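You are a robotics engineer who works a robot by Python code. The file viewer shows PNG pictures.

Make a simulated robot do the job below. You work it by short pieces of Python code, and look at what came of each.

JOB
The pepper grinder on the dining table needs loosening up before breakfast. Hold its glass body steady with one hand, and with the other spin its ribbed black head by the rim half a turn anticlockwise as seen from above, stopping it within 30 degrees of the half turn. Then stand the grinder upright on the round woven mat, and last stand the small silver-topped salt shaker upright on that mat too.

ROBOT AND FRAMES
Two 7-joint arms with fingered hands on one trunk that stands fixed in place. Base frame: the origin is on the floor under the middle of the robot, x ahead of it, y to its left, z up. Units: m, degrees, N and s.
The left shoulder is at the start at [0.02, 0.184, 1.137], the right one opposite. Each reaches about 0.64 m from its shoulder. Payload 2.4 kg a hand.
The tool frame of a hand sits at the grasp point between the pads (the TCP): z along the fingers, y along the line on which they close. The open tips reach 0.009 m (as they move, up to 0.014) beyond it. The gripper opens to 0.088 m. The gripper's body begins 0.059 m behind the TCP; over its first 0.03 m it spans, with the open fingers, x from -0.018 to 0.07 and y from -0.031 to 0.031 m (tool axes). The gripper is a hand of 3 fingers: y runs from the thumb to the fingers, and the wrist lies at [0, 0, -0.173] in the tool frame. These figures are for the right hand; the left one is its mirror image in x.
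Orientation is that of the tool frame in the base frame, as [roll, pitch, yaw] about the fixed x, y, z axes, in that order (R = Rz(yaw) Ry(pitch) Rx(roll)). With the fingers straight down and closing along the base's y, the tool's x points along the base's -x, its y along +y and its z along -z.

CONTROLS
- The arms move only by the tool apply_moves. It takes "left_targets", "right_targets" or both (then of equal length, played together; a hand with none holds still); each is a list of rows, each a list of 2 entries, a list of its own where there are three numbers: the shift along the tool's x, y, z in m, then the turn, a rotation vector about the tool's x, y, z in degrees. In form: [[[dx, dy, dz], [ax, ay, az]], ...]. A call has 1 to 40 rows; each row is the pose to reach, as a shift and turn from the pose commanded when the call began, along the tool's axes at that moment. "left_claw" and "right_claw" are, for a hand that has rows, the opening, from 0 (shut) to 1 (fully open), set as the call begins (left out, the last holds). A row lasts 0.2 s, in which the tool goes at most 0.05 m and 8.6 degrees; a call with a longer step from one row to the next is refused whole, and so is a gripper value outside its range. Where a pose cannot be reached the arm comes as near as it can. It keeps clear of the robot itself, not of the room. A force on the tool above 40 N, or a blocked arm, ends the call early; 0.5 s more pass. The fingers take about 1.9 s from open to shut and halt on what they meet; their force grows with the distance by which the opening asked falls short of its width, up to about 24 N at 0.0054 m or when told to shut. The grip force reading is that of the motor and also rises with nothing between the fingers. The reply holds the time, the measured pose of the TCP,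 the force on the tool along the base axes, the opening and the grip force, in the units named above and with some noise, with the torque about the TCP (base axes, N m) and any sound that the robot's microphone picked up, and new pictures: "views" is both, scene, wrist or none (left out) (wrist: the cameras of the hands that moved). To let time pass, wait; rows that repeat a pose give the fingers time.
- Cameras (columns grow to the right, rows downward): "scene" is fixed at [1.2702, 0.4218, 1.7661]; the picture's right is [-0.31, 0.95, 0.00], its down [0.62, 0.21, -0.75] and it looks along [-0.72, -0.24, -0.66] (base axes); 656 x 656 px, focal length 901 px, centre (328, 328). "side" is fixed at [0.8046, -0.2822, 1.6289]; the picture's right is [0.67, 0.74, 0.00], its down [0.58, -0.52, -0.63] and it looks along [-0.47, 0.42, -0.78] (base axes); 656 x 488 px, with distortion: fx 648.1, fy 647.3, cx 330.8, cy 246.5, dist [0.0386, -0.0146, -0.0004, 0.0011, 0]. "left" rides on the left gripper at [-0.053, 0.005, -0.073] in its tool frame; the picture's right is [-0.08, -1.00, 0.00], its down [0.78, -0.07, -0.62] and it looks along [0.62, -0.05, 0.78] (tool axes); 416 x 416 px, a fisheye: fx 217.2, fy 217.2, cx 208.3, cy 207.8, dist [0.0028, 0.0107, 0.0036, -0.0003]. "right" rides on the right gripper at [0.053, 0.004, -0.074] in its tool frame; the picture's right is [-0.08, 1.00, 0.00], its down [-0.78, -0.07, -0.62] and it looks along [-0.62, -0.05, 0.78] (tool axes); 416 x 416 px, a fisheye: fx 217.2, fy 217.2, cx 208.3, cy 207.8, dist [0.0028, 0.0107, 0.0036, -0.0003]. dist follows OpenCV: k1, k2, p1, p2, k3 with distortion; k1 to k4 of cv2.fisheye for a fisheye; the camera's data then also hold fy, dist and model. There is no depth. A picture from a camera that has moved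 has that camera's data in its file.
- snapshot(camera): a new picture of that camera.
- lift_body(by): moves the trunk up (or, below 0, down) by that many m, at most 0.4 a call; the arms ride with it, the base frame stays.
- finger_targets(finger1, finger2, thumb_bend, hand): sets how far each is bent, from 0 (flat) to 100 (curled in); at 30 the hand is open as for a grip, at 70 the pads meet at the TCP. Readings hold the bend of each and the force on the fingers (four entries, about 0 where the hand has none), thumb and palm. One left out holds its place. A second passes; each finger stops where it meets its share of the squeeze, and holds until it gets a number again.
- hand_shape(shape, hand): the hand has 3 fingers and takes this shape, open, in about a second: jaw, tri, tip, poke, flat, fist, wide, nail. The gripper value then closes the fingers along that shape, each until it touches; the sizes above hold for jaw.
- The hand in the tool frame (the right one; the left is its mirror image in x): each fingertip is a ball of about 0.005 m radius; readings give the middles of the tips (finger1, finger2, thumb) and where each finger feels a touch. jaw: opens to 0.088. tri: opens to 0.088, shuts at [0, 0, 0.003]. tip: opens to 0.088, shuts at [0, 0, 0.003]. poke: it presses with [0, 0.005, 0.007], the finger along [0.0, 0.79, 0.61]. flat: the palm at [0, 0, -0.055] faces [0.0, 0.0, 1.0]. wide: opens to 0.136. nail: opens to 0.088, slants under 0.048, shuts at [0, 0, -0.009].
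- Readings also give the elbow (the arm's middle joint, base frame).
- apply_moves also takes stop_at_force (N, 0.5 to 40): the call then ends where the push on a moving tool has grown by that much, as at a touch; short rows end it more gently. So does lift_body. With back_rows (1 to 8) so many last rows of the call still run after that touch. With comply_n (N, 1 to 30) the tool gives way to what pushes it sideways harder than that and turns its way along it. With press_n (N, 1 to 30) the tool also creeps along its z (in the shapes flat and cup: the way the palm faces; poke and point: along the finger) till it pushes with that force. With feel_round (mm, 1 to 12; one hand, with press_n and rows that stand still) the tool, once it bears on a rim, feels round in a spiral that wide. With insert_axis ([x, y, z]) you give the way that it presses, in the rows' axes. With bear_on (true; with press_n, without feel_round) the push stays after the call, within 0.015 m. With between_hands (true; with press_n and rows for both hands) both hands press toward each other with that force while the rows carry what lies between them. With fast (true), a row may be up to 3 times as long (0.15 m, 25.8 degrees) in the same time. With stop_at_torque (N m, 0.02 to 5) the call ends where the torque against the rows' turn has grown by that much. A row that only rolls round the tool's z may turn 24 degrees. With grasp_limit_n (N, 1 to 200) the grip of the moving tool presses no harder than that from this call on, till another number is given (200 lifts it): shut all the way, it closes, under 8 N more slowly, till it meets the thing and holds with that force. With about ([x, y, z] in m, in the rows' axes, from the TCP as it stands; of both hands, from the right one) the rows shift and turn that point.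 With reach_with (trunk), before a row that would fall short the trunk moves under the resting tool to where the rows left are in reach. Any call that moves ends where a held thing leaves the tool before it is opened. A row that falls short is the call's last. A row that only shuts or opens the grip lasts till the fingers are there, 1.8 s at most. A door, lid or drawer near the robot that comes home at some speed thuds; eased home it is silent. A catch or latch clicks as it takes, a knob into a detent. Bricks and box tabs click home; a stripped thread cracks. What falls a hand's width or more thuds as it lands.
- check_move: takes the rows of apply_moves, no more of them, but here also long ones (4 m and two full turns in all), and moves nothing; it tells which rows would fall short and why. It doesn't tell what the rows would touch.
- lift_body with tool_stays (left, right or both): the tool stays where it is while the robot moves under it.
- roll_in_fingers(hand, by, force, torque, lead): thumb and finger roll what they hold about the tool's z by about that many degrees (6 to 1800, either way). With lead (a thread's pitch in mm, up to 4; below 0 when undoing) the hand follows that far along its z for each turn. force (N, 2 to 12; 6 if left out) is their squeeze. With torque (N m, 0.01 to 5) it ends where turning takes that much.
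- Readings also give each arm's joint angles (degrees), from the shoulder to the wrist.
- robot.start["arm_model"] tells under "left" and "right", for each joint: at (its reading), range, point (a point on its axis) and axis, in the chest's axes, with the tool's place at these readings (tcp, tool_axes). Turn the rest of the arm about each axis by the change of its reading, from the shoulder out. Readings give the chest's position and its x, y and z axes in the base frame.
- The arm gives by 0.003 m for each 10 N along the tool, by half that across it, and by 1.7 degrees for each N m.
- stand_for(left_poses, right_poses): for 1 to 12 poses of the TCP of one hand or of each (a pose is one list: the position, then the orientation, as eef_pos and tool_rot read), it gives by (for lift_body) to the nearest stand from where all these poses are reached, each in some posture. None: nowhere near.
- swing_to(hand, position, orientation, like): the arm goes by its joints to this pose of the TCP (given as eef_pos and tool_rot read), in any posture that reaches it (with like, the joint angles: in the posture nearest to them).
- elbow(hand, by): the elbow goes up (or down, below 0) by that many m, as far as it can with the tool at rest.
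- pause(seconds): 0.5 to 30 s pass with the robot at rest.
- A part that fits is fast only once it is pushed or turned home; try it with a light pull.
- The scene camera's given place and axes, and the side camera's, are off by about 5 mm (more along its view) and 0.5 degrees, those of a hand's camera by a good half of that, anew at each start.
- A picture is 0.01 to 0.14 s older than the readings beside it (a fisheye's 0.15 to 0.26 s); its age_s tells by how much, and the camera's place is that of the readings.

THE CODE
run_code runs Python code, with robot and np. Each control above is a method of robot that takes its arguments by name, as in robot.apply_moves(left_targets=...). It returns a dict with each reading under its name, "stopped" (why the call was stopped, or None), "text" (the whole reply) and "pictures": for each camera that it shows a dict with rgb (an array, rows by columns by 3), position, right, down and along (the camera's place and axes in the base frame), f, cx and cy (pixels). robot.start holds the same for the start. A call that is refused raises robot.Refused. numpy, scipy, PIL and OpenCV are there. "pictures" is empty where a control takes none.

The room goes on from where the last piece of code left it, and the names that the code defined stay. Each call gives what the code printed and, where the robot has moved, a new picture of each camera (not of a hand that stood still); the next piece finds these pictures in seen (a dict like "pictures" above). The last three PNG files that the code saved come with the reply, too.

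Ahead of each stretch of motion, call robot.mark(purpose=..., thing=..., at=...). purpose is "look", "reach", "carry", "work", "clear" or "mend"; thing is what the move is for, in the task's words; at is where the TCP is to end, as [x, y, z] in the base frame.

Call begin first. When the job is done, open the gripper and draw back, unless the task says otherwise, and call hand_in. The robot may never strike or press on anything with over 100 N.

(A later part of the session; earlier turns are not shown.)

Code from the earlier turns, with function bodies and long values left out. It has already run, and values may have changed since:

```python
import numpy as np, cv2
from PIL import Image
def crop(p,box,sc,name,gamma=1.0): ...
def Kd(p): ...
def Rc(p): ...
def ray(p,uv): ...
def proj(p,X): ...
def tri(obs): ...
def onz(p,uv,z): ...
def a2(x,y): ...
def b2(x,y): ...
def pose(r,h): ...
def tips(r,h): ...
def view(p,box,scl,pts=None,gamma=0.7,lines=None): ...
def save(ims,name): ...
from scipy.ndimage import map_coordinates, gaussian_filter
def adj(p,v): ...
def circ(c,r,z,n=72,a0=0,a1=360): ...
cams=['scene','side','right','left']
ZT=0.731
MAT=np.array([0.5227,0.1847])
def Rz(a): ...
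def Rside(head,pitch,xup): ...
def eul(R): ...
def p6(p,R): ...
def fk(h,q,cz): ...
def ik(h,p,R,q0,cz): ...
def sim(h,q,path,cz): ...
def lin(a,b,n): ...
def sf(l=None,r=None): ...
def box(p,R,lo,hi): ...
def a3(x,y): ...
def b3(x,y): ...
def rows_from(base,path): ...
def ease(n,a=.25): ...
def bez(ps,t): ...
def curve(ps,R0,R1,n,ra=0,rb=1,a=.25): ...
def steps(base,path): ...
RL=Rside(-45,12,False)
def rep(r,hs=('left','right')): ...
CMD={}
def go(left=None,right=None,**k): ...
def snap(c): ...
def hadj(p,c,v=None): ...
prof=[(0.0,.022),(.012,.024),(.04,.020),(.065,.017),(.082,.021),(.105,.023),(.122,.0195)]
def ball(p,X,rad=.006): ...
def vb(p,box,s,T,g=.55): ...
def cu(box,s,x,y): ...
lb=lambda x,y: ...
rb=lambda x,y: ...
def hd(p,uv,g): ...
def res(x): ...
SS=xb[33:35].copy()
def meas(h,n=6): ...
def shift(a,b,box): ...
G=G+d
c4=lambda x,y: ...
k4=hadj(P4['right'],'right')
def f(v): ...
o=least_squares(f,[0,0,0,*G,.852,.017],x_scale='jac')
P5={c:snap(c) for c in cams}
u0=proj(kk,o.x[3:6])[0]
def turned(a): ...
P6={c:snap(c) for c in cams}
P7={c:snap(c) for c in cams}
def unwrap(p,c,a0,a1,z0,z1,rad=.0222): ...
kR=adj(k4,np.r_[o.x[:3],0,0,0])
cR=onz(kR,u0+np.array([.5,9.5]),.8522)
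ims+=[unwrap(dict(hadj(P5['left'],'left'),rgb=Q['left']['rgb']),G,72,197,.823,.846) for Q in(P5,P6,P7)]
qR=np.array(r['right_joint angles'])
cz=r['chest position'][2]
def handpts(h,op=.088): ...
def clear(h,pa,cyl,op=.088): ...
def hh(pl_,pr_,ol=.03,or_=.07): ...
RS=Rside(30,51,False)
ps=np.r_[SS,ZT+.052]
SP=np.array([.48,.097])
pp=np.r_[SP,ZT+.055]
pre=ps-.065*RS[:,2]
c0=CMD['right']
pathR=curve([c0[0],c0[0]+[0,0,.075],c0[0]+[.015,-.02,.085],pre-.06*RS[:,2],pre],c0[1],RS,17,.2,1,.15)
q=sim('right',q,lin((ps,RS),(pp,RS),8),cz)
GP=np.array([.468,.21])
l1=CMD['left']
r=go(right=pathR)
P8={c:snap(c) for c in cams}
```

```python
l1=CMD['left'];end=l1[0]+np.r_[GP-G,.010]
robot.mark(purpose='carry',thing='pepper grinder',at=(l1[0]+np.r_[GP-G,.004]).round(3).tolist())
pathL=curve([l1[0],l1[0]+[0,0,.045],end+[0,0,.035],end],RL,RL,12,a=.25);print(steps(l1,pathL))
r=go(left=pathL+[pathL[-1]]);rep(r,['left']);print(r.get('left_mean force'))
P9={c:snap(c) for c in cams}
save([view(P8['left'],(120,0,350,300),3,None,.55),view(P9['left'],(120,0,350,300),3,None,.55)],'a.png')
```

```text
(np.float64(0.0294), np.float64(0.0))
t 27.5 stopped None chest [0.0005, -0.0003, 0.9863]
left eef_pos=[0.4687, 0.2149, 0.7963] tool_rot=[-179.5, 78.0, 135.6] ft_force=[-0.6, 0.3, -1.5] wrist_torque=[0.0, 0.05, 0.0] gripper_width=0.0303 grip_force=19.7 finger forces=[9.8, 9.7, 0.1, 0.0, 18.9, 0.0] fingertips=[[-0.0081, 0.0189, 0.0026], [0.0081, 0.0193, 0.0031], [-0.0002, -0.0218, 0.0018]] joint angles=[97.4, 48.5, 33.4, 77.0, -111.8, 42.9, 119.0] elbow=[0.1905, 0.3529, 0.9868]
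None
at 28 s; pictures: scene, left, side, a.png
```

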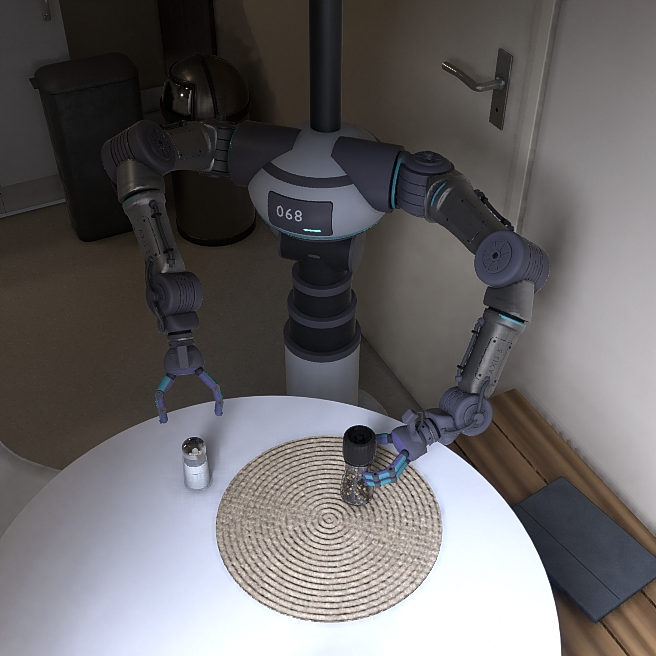

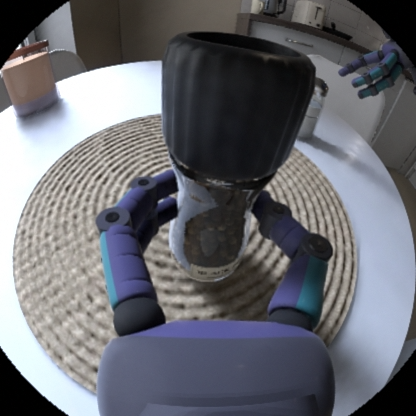

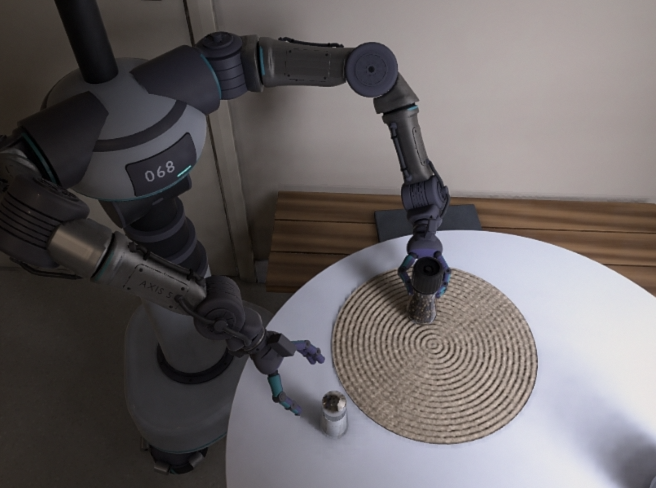

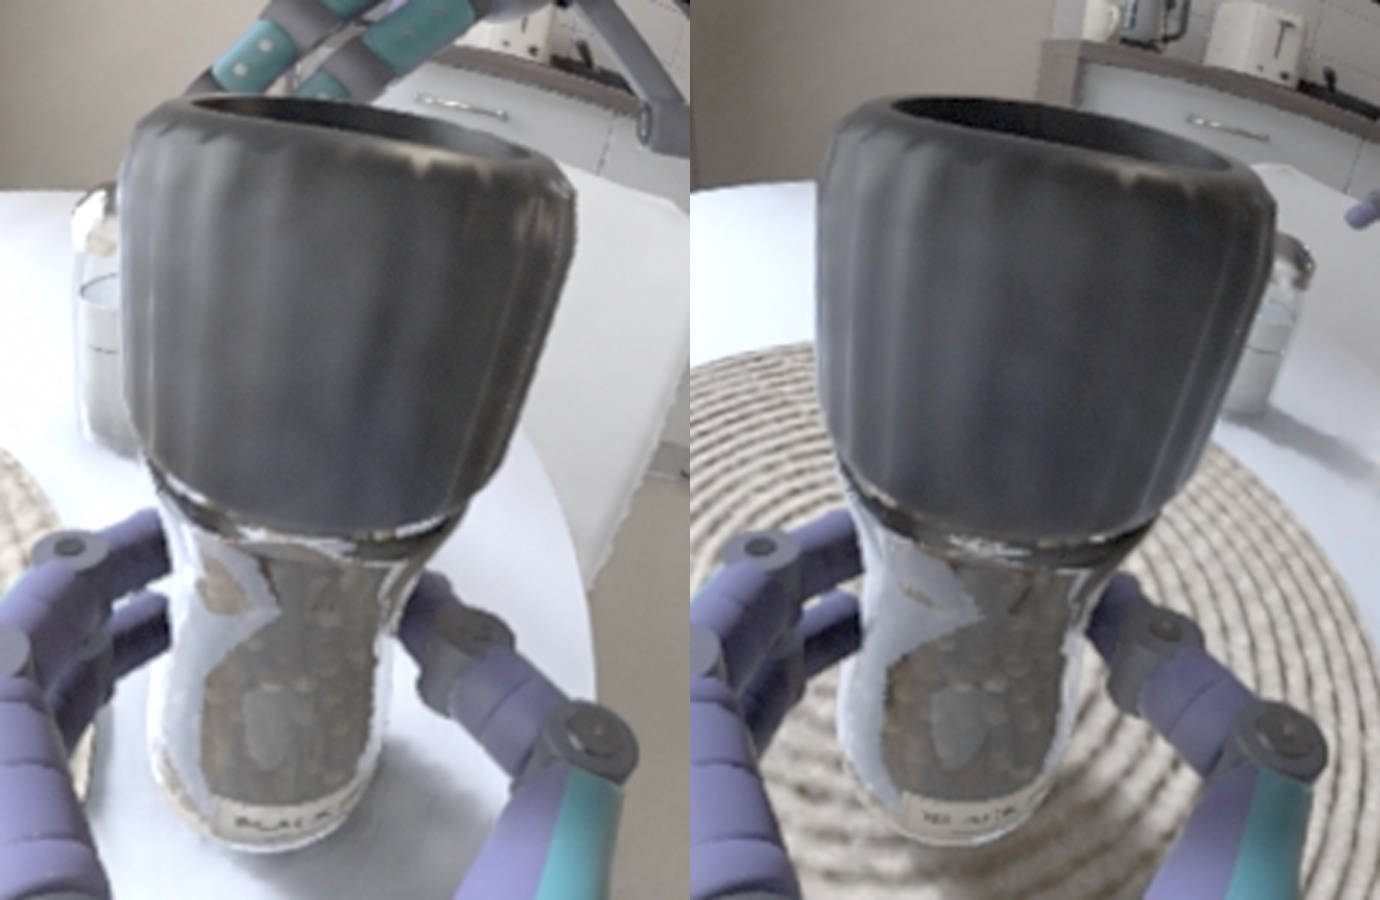

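```python
l2=CMD['left']
r=go(left=[(l2[0]-[0,0,d],RL) for d in np.cumsum([.002,.0015]+[.001]*9)],stop_at_force=3);print(r['text'])
```

```text
t: 29.2
left_eef_pos: [0.4675, 0.2141, 0.7898]
left_tool_rot: [-179.5, 78.0, 135.6]
left_ft_force: [0.3, -0.8, -0.9]
left_wrist_torque: [0.01, 0.02, -0.01]
left_gripper_width: 0.0303
left_grip_force: 19.8
left_shape: jaw
left_bend: [58.0, 57.0, 55.0]
left_finger forces: [9.9, 9.7, 0.1, 0.1, 18.9, 0.0]
left_fingertips: [[-0.0081, 0.0189, 0.0026], [0.0081, 0.0193, 0.0031], [-0.0002, -0.0218, 0.0018]]
left_touch: [[-0.0081, 0.0163, 0.0035], [0.0082, 0.0168, 0.0042], [-0.0001, -0.0192, 0.0031]]
left_joint angles: [96.4, 48.1, 33.6, 76.3, -111.3, 43.4, 118.4]
left_elbow: [0.1906, 0.3523, 0.9854]
right_eef_pos: [0.4799, -0.0395, 0.8333]
right_tool_rot: [180.0, 38.8, -149.8]
right_ft_force: [0.0, 1.1, -0.1]
right_wrist_torque: [-0.02, 0.01, -0.04]
right_gripper_width: 0.0653
right_grip_force: 0.2
right_shape: jaw
right_bend: [40.0, 39.0, 42.0]
right_finger forces: [0.0, 0.1, 0.0, 0.1, 0.0, 0.0]
right_fingertips: [[0.0077, 0.039, 0.0049], [-0.0079, 0.0383, 0.0041], [0.0002, -0.0392, 0.0031]]
right_joint angles: [120.2, 9.1, 34.5, 84.0, -74.5, -16.2, -51.0]
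right_elbow: [0.2397, -0.2074, 1.0869]
left joints allow a turn about the tool's z of: [320.0, -50.0]
trunk travel left (down, up): [-0.201, 0.629]
chest position: [0.0005, -0.0003, 0.9863]
chest axes: [[1.0, 0.0, -0.0004], [0.0, 1.0, -0.0001], [0.0004, 0.0001, 1.0]]
stopped in row 6 (left hand): the force on the tool changed by as much as was asked; the commanded pose now lies on the row's line, as far along as the tool got
at 29 s; pictures: scene, left, side
```

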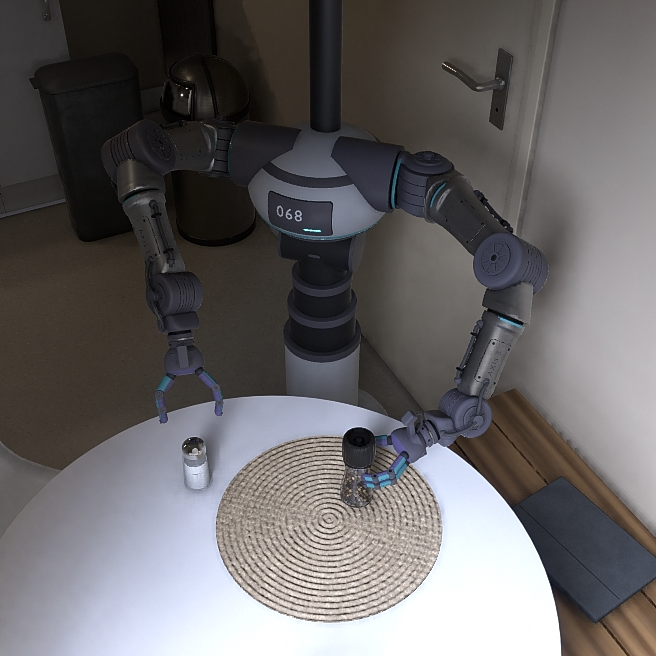

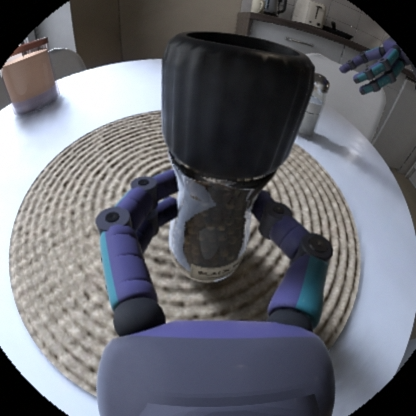

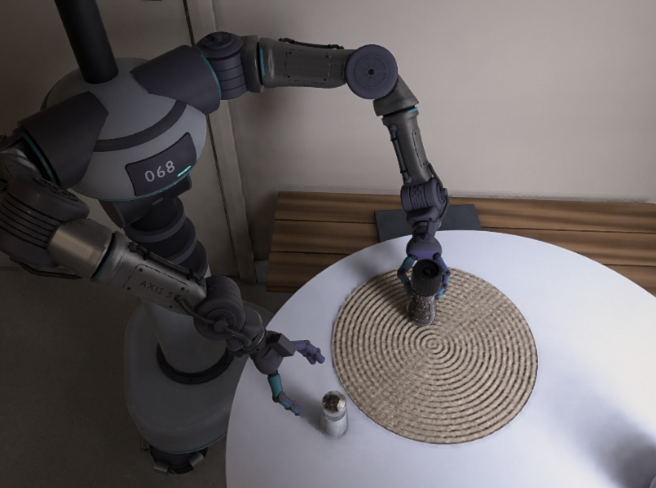

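```python
l3=(CMD['left'][0],RL);CMD['left']=l3
back=l3[0]-.095*RL[:,2]+[0,0,.035]
robot.mark(purpose='clear',thing='pepper grinder',at=back.round(3).tolist())
r=go(left=[l3],left_claw=0.8);rep(r,['left'])
assert r['left_gripper_width']>.06 and r['stopped'] is None
r=go(left=curve([l3[0],l3[0]-.055*RL[:,2],back],RL,RL,7,a=.3));rep(r)
P10={c:snap(c) for c in cams}
sp=[(0,.02),(.05,.018),(.068,.0172),(.078,.0165),(.088,.003)]
L2=[circ(SS,r_,ZT+h) for h,r_ in sp]
k10=hadj(P10['right'],'right');T10=tips(r,'right')
save([view(k10,(100,55,330,230),5,T10,.9,L2)],'a.png')
save([view(hadj(P10['scene'],'scene'),(150,395,235,500),8,T10,.7,L2),view(hadj(P10['side'],'side'),(280,335,360,445),8,T10,.7,L2)],'b.png')
```

```text
t 31.0 stopped None chest [0.0004, -0.0003, 0.9863]
left eef_pos=[0.4678, 0.2141, 0.7894] tool_rot=[-179.6, 78.0, 135.5] ft_force=[-0.6, 1.1, -0.2] wrist_torque=[0.0, 0.02, 0.0] gripper_width=0.0697 grip_force=0.0 finger forces=[0.1, 0.0, 0.0, 0.0, 0.0, 0.0] fingertips=[[-0.0083, 0.04, 0.0034], [0.0086, 0.0392, 0.0042], [0.0006, -0.0411, 0.0031]] joint angles=[96.2, 48.0, 33.6, 76.1, -111.3, 43.5, 118.4] elbow=[0.1902, 0.3531, 0.9834]
t 32.8 stopped None chest [0.0003, -0.0003, 0.9863]
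left eef_pos=[0.4031, 0.2798, 0.8449] tool_rot=[-179.3, 78.0, 135.7] ft_force=[1.6, -0.3, -0.3] wrist_torque=[-0.03, -0.01, -0.02] gripper_width=0.0696 grip_force=0.1 finger forces=[0.0, 0.1, 0.1, 0.0, 0.0, 0.1] fingertips=[[-0.0083, 0.04, 0.0034], [0.0086, 0.0392, 0.0042], [0.0006, -0.0411, 0.0031]] joint angles=[127.1, 67.2, 11.7, 92.9, -129.5, 43.3, 128.2] elbow=[0.1136, 0.4045, 1.0281]
right eef_pos=[0.4798, -0.0395, 0.8334] tool_rot=[180.0, 38.8, -149.8] ft_force=[0.0, -0.4, 0.7] wrist_torque=[0.0, -0.01, 0.01] gripper_width=0.0653 grip_force=0.0 finger forces=[0.0, 0.1, 0.0, 0.1, 0.1, 0.0] fingertips=[[0.0077, 0.039, 0.0049], [-0.0079, 0.0383, 0.0041], [0.0002, -0.0392, 0.0031]] joint angles=[120.2, 9.1, 34.5, 84.0, -74.5, -16.2, -51.0] elbow=[0.2394, -0.2085, 1.0878]
at 33 s; pictures: scene, left, side, a.png, b.png
```

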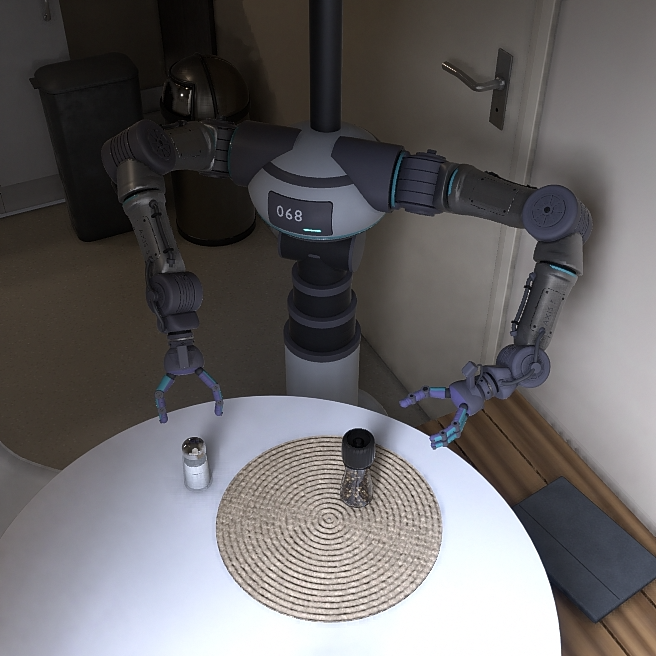

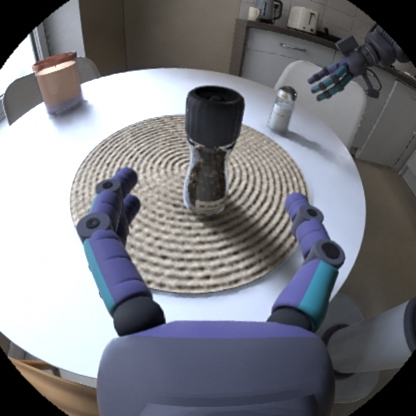

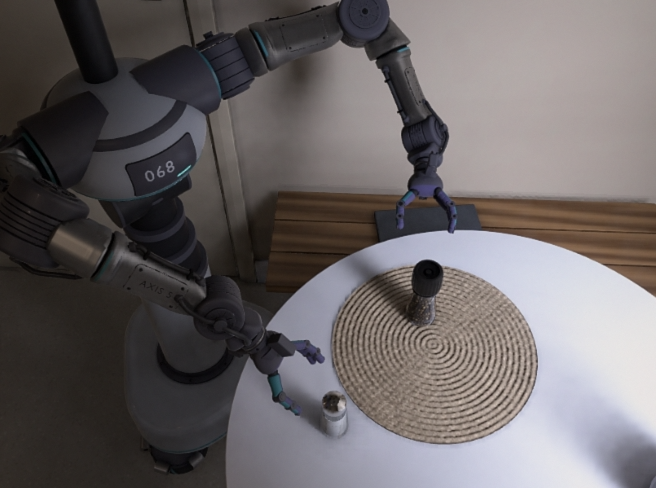

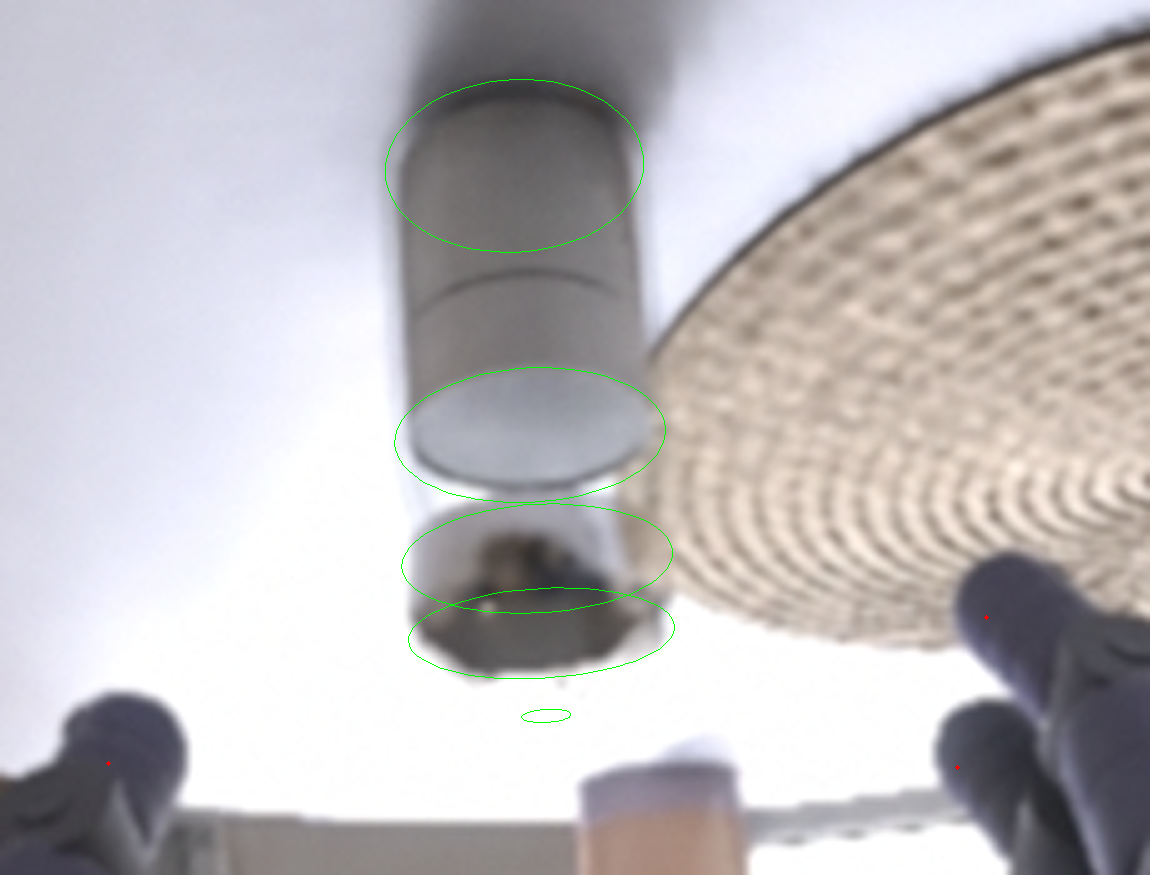

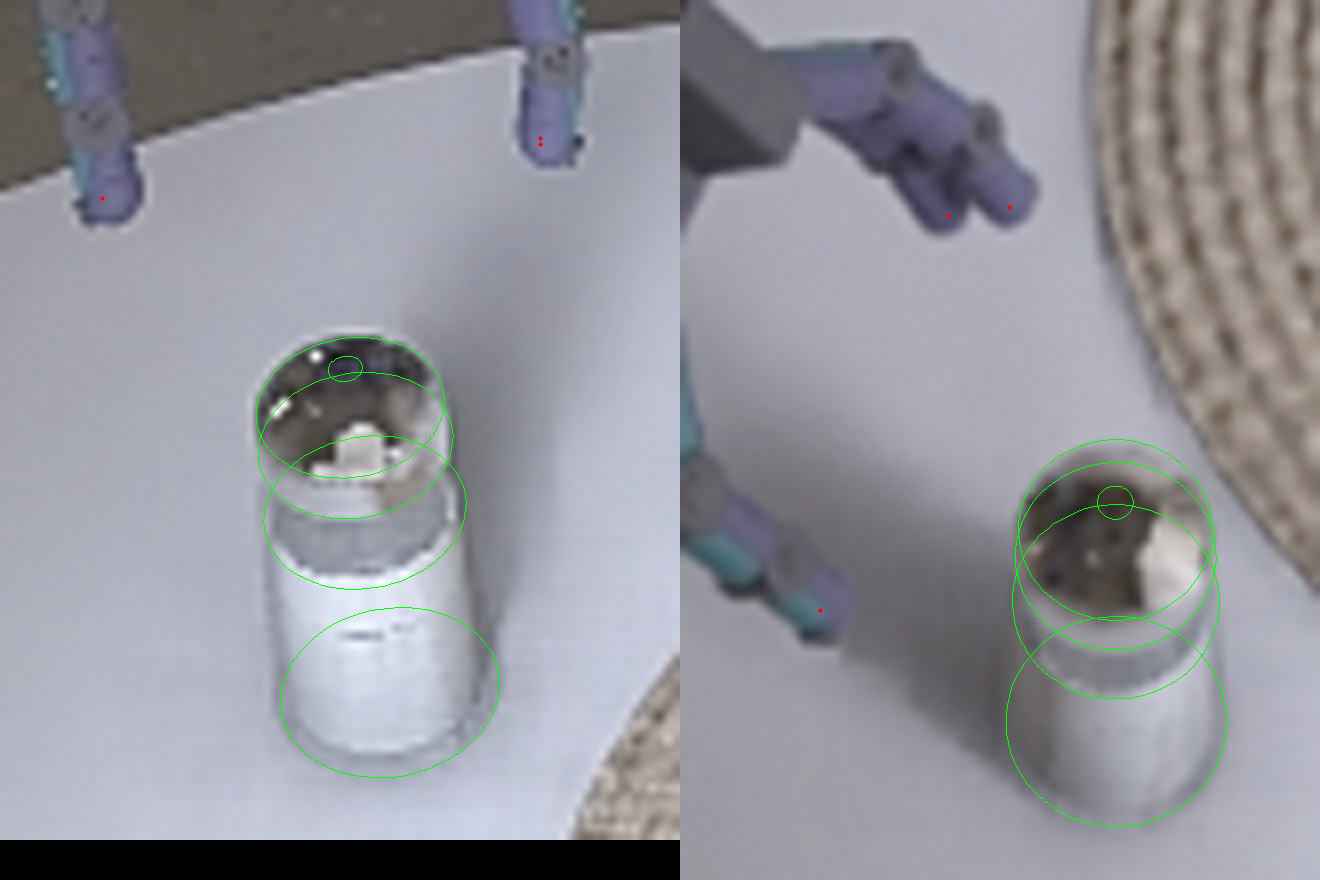

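```python
ps=np.r_[SS,ZT+.051]-.003*RS[:,2]
robot.mark(purpose='reach',thing='salt shaker',at=ps.round(3).tolist())
r=go(right=curve([CMD['right'][0],ps-.03*RS[:,2],ps],RS,RS,6,a=.35),right_claw=0.66);rep(r,['right'])
assert r['stopped'] is None and np.linalg.norm(r['right_ft_force'])<3
r=go(right=[CMD['right']],right_claw=0.0,grasp_limit_n=12);print(r['text']);print(ps)
P11={c:snap(c) for c in cams}
save([view(P11['right'],(100,55,330,300),3,None,.8),view(P11['scene'],(150,395,235,500),7,None,.7),view(P11['side'],(290,365,370,445),6,None,.7)],'a.png')
```

```text
t 34.3 stopped None chest [0.0004, -0.0003, 0.9863]
right eef_pos=[0.5123, -0.019, 0.7836] tool_rot=[-180.0, 38.8, -149.7] ft_force=[0.5, 1.2, -0.2] wrist_torque=[0.02, 0.01, 0.04] gripper_width=0.0567 grip_force=0.0 finger forces=[0.0, 0.0, 0.0, 0.0, 0.1, 0.0] fingertips=[[0.0087, 0.0335, 0.0039], [-0.0088, 0.0336, 0.0044], [0.0002, -0.0355, 0.0034]] joint angles=[103.5, 4.7, 41.1, 63.3, -70.3, -20.1, -63.6] elbow=[0.2612, -0.1872, 1.0244]
t: 36.2
left_eef_pos: [0.4034, 0.2797, 0.845]
left_tool_rot: [-179.6, 78.0, 135.5]
left_ft_force: [0.4, 0.0, 0.6]
left_mean force: [-0.04, -0.04, 0.07]
left_wrist_torque: [-0.02, 0.01, -0.02]
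left_gripper_width: 0.0696
left_grip_force: 0.1
left_shape: jaw
left_bend: [38.0, 38.0, 39.0]
left_finger forces: [0.0, 0.0, 0.0, 0.0, 0.1, 0.0]
left_fingertips: [[-0.0083, 0.04, 0.0034], [0.0086, 0.0392, 0.0042], [0.0006, -0.0411, 0.0031]]
left_joint angles: [127.0, 67.1, 11.8, 92.8, -129.4, 43.3, 128.2]
left_elbow: [0.1135, 0.4051, 1.0269]
right_eef_pos: [0.5123, -0.0191, 0.7837]
right_tool_rot: [179.9, 39.0, -149.8]
right_ft_force: [-0.8, -0.7, -0.4]
right_mean force: [-0.11, 0.03, -0.03]
right_wrist_torque: [0.0, 0.03, 0.01]
right_gripper_width: 0.0309
right_grip_force: 8.9
right_shape: jaw
right_bend: [58.0, 58.0, 53.0]
right_finger forces: [4.3, 3.2, 0.1, 0.1, 7.7, 0.1]
right_fingertips: [[0.0083, 0.0187, 0.0024], [-0.0073, 0.018, 0.0024], [0.0005, -0.0237, 0.003]]
right_touch: [[0.0071, 0.0156, 0.0041], [-0.0069, 0.0149, 0.0031], [-0.0001, -0.0193, 0.003]]
right_joint angles: [103.6, 4.7, 41.1, 63.4, -70.3, -20.0, -63.5]
right_elbow: [0.2612, -0.1872, 1.0244]
right joints allow a turn about the tool's z of: [330.0, -110.0]
trunk travel left (down, up): [-0.201, 0.629]
chest position: [0.0004, -0.0003, 0.9863]
chest axes: [[1.0, 0.0, -0.0003], [0.0, 1.0, -0.0001], [0.0003, 0.0001, 1.0]]
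[ 0.51343469 -0.02109069  0.78433144]
at 36 s; pictures: scene, right, side, a.png
```

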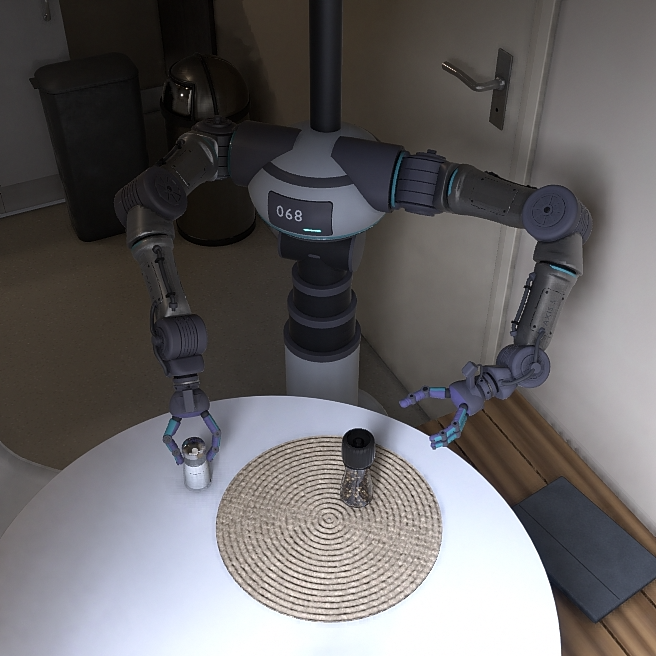

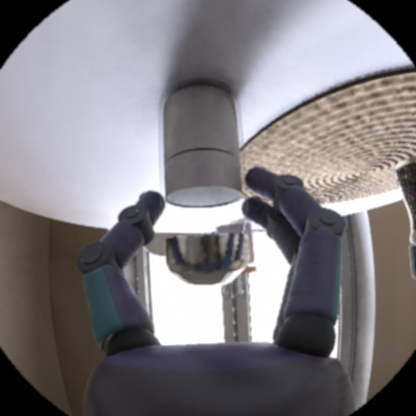

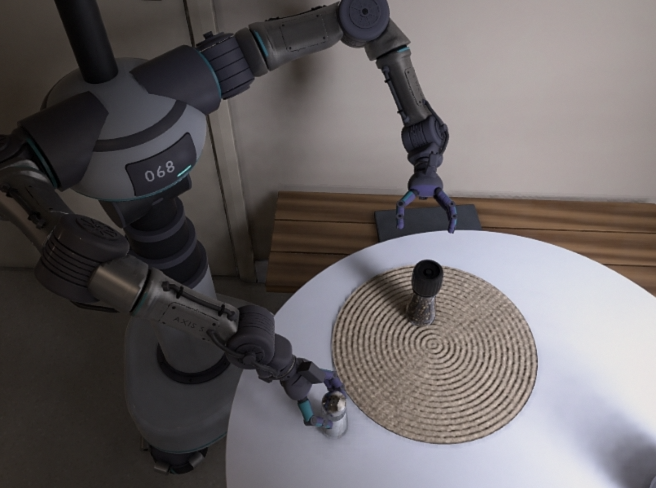

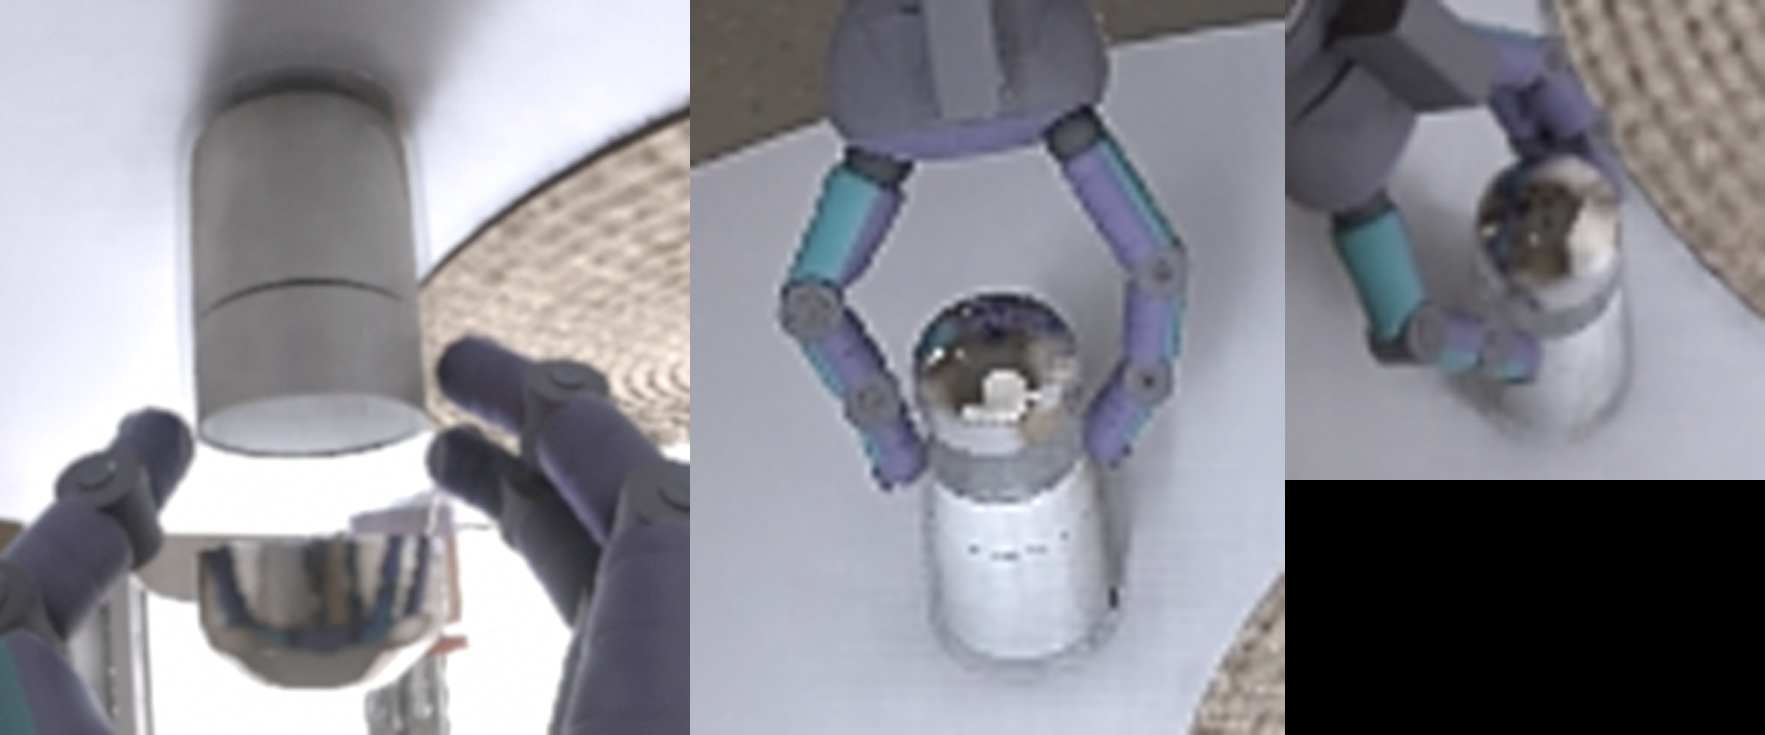

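```python
s1=CMD['right'];end=s1[0]+np.r_[SP-SS,.009]
pathS=curve([s1[0],s1[0]+[0,0,.04],end+[0,0,.03],end],RS,RS,10,a=.25);print(steps(s1,pathS),clear('right',pathS,(GP,.024,.857),.06))
robot.mark(purpose='carry',thing='salt shaker',at=(s1[0]+np.r_[SP-SS,.003]).round(3).tolist())
r=go(right=pathS);rep(r,['right'])
P12={c:snap(c) for c in cams}
save([view(P11['right'],(100,55,330,300),3,None,.8),view(P12['right'],(100,55,330,300),3,None,.8)],'a.png')
```

```text
(np.float64(0.0226), np.float64(0.0)) [0.169 0.165 0.151 0.131 0.109 0.087 0.068 0.055 0.05  0.05 ]
t 38.8 stopped None chest [0.0004, -0.0002, 0.9863]
right eef_pos=[0.4777, 0.1, 0.7933] tool_rot=[179.9, 39.0, -149.8] ft_force=[-0.1, 0.0, -1.6] wrist_torque=[-0.03, 0.01, 0.0] gripper_width=0.0306 grip_force=11.1 finger forces=[5.6, 5.5, 0.1, 0.0, 11.0, 0.0] fingertips=[[0.0083, 0.0187, 0.0024], [-0.0073, 0.018, 0.0024], [0.001, -0.0232, 0.0016]] joint angles=[104.9, -17.5, 37.8, 54.3, -67.9, -24.5, -47.6] elbow=[0.2428, -0.0956, 1.0261]
at 39 s; pictures: scene, right, side, a.png
```

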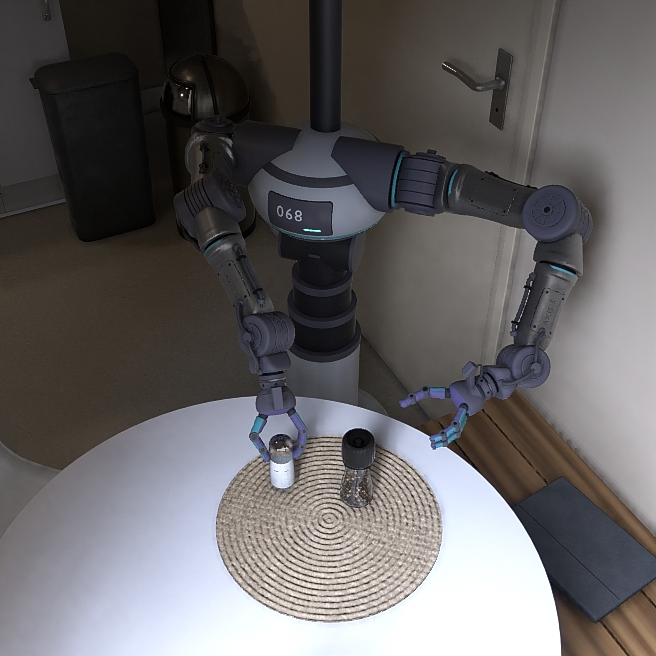

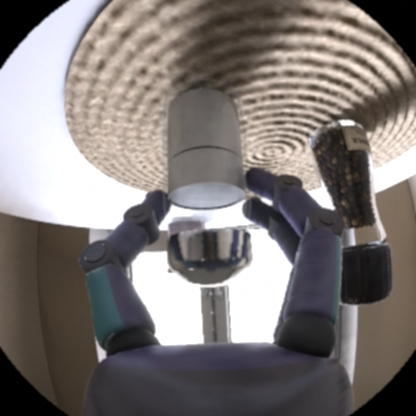

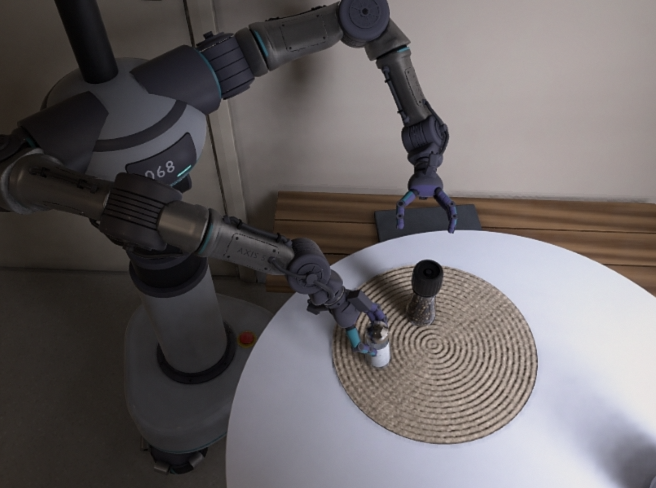

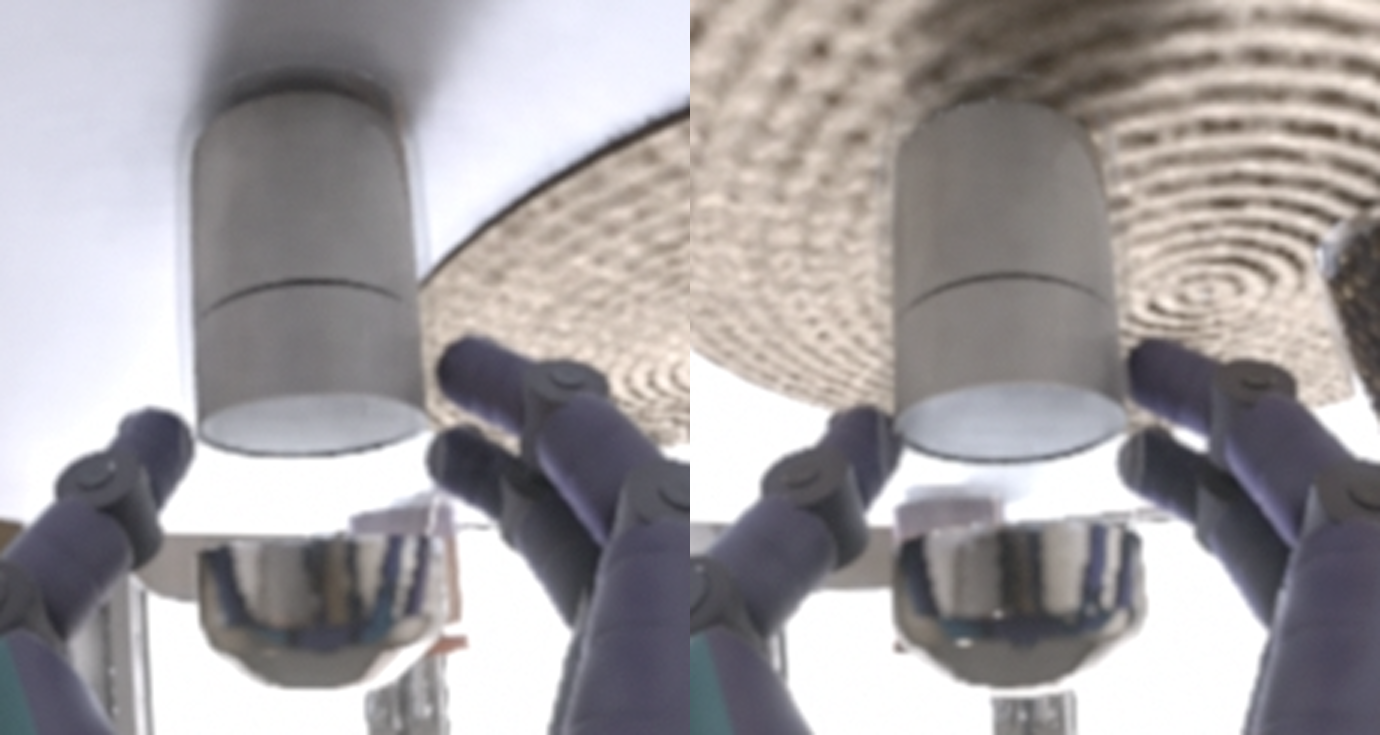

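```python
s2=CMD['right'];RS2=Rside(30,55.5,False)
ds=np.cumsum([.001,.001,.001]+[.001]*9)
path=[(s2[0]-[0,0,d],Rside(30,51+4.5*min(1,(i+1)/3),False)) for i,d in enumerate(ds)]
ck=robot.check_move(right_targets=rows_from(s2,path))['text'];print(ck)
assert 'every row is in reach' in ck
r=go(right=path,stop_at_force=3);print(r['text'])
P13={c:snap(c) for c in cams}
save([view(P13['right'],(100,55,330,300),3,None,.8),view(P13['left'],(200,60,330,200),5,None,.8)],'a.png')
```

```text
every row is in reach
right fingertips at the last pose, as now bent (base frame): [[0.464, 0.111, 0.774], [0.476, 0.117, 0.783], [0.49, 0.078, 0.78]]
t: 41.1
left_eef_pos: [0.4034, 0.2797, 0.8449]
left_tool_rot: [-179.4, 78.0, 135.6]
left_ft_force: [-0.4, 0.5, -0.2]
left_wrist_torque: [0.0, -0.02, 0.04]
left_gripper_width: 0.0696
left_grip_force: 0.0
left_shape: jaw
left_bend: [38.0, 38.0, 39.0]
left_finger forces: [0.0, 0.0, 0.0, 0.0, 0.0, 0.0]
left_fingertips: [[-0.0083, 0.04, 0.0034], [0.0086, 0.0392, 0.0042], [0.0006, -0.0411, 0.0031]]
left_joint angles: [126.9, 67.1, 11.8, 92.8, -129.4, 43.3, 128.2]
left_elbow: [0.1135, 0.4051, 1.0269]
right_eef_pos: [0.4786, 0.0973, 0.7894]
right_tool_rot: [179.8, 34.3, -149.9]
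right_ft_force: [0.4, -0.5, 0.0]
right_wrist_torque: [0.01, 0.01, 0.04]
right_gripper_width: 0.0306
right_grip_force: 11.7
right_shape: jaw
right_bend: [58.0, 59.0, 54.0]
right_finger forces: [5.6, 5.7, 0.0, 0.0, 11.1, 0.0]
right_fingertips: [[0.0083, 0.0187, 0.0024], [-0.0073, 0.018, 0.0024], [0.001, -0.0232, 0.0016]]
right_touch: [[0.0072, 0.0164, 0.004], [-0.0081, 0.0148, 0.0026], [0.0007, -0.0199, 0.003]]
right_joint angles: [100.5, -17.4, 43.2, 46.5, -63.3, -33.2, -58.5]
right_elbow: [0.2412, -0.0986, 1.0085]
right joints allow a turn about the tool's z of: [240.0, -110.0]
trunk travel left (down, up): [-0.201, 0.629]
chest position: [0.0004, -0.0002, 0.9863]
chest axes: [[1.0, 0.0, -0.0003], [0.0, 1.0, -0.0002], [0.0003, 0.0002, 1.0]]
stopped in row 9 (right hand): the force on the tool changed by as much as was asked; the commanded pose now lies on the row's line, as far along as the tool got
at 41 s; pictures: scene, right, side, a.png
```

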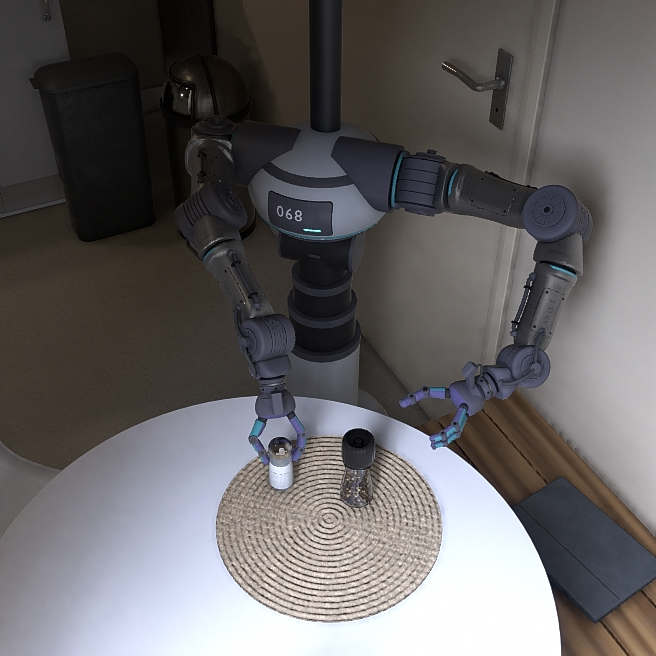

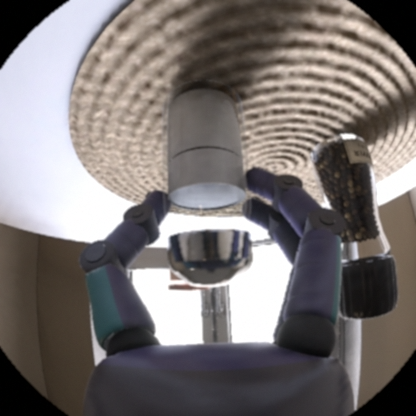

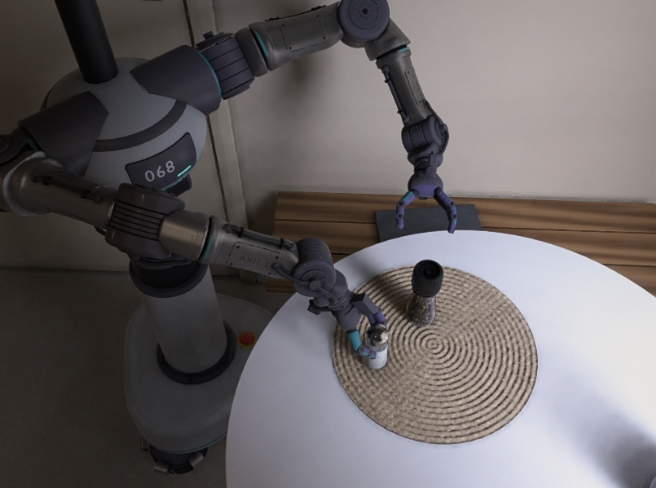

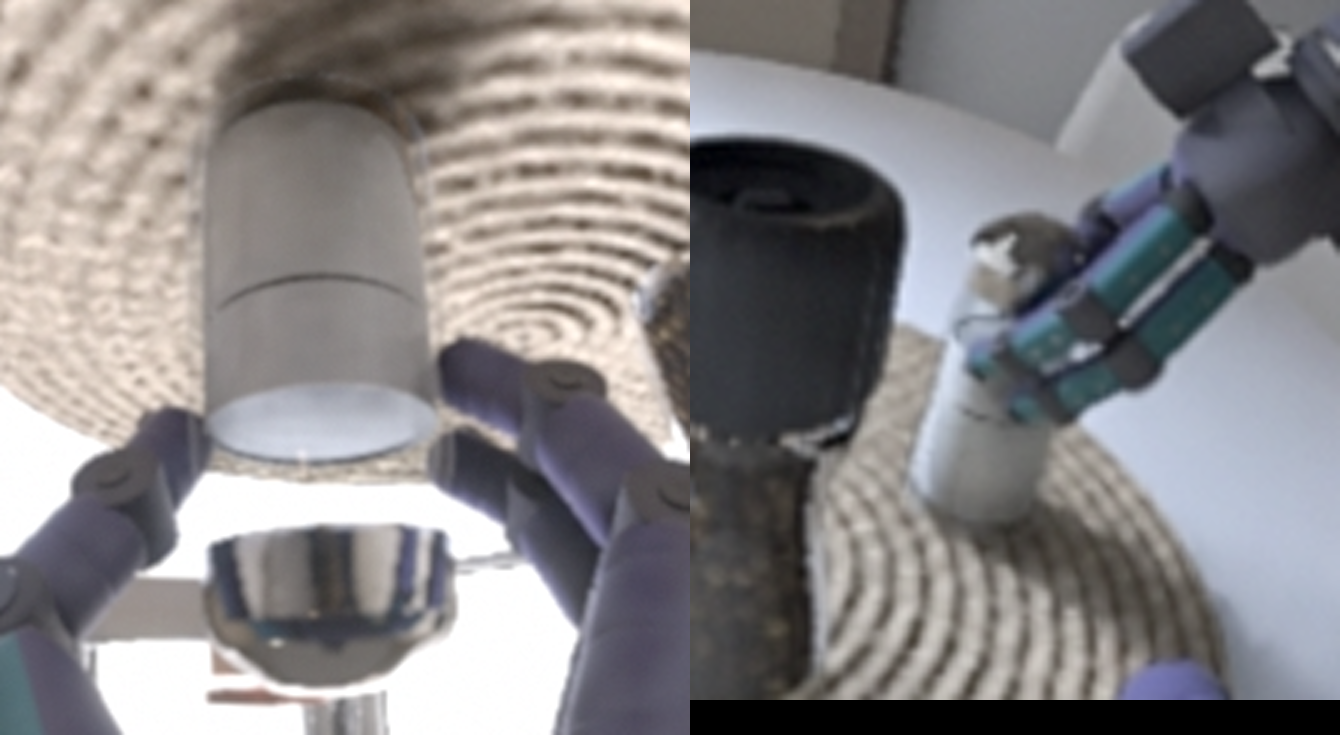

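```python
pS,RSm=pose(r,'right');cS=(pS+RSm@np.array([0,-.002,.003]))[:2];print(cS)
L2=[circ(cS,r_,ZT+.003+h) for h,r_ in sp]
save([view(hadj(P13['left'],'left'),(225,85,300,180),7,None,.8,L2),view(hadj(P13['scene'],'scene'),(255,425,310,500),9,None,.7,L2),view(hadj(P13['side'],'side'),(352,315,402,378),10,None,.7,L2)],'a.png')
```

```text
[0.48106376 0.09642858]
at 41 s; pictures: a.png
```

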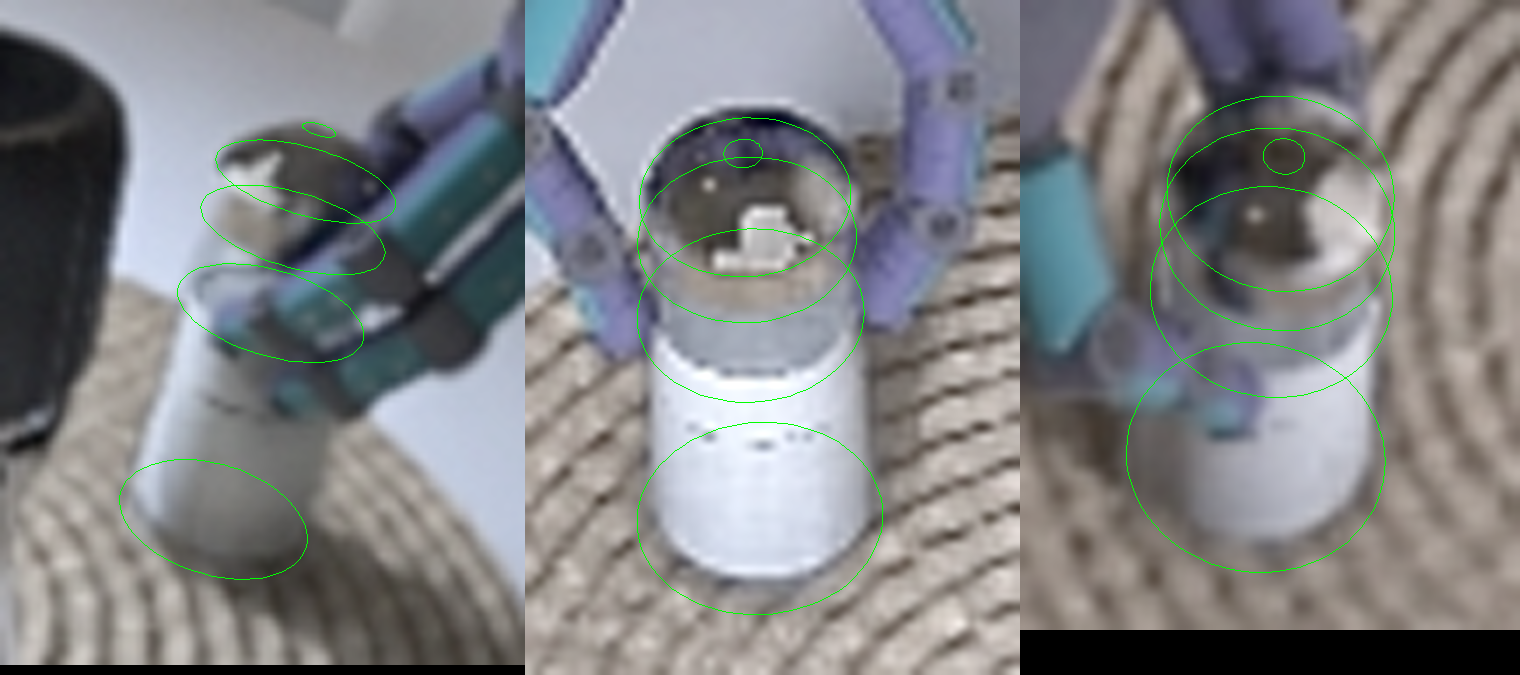

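```python
s3=(CMD['right'][0],RS2);CMD['right']=s3
back=s3[0]-.13*RS2[:,2]+[-.025,-.03,0]
pathB=curve([s3[0],s3[0]-.08*RS2[:,2],back],RS2,RS2,8,a=.3)
print(clear('right',pathB,(cS,.018,.823),.066),clear('right',pathB,(GP,.024,.857),.066))
ck=robot.check_move(right_targets=rows_from(s3,pathB))['text'];assert 'every row is in reach' in ck,ck
robot.mark(purpose='clear',thing='salt shaker',at=back.round(3).tolist())
r=go(right=[s3],right_claw=0.76);rep(r,['right'])
assert r['right_gripper_width']>.058 and r['stopped'] is None
r=go(right=pathB);rep(r)
P14={c:snap(c) for c in cams}
L=[circ(GP+[.001,.001],r_,ZT+.003+h) for h,r_ in prof]+L2+[circ(MAT,.159,ZT+.003)]
save([view(hadj(P14['scene'],'scene'),(205,405,455,630),3,None,.8,L),view(hadj(P14['side'],'side'),(320,245,550,455),3,None,.8,L)],'a.png')
```

```text
[0.012 0.016 0.024 0.042 0.064 0.087 0.103 0.111] [0.048 0.055 0.068 0.082 0.1   0.12  0.137 0.144]
t 42.9 stopped None chest [0.0004, -0.0002, 0.9863]
right eef_pos=[0.4787, 0.0975, 0.789] tool_rot=[179.8, 34.3, -149.9] ft_force=[0.4, -0.1, 0.8] wrist_torque=[0.03, 0.03, 0.01] gripper_width=0.0672 grip_force=0.0 finger forces=[0.1, 0.1, 0.0, 0.1, 0.1, 0.1] fingertips=[[0.0079, 0.039, 0.0044], [-0.0082, 0.0377, 0.0036], [0.0006, -0.0388, 0.0031]] joint angles=[100.3, -17.4, 43.2, 46.2, -63.3, -33.2, -58.7] elbow=[0.2436, -0.0938, 1.008]
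t 44.7 stopped None chest [0.0003, -0.0003, 0.9863]
left eef_pos=[0.4032, 0.2797, 0.845] tool_rot=[-179.5, 78.0, 135.5] ft_force=[-1.3, 0.2, 0.2] wrist_torque=[-0.01, 0.0, -0.02] gripper_width=0.0696 grip_force=0.1 finger forces=[0.0, 0.0, 0.1, 0.0, 0.0, 0.0] fingertips=[[-0.0083, 0.04, 0.0034], [0.0086, 0.0392, 0.0042], [0.0006, -0.0411, 0.0031]] joint angles=[126.9, 67.1, 11.8, 92.8, -129.4, 43.3, 128.1] elbow=[0.1135, 0.4051, 1.0269]
right eef_pos=[0.3886, 0.0301, 0.8953] tool_rot=[179.8, 34.4, -149.8] ft_force=[-0.2, -1.0, -0.1] wrist_torque=[0.01, 0.02, 0.0] gripper_width=0.0672 grip_force=0.1 finger forces=[0.0, 0.0, 0.0, 0.0, 0.0, 0.0] fingertips=[[0.0079, 0.039, 0.0044], [-0.0082, 0.0377, 0.0036], [0.0006, -0.0388, 0.0031]] joint angles=[141.5, -1.9, 39.5, 101.1, -65.1, -22.0, -36.7] elbow=[0.184, -0.1601, 1.1638]
at 45 s; pictures: scene, right, side, a.png
```

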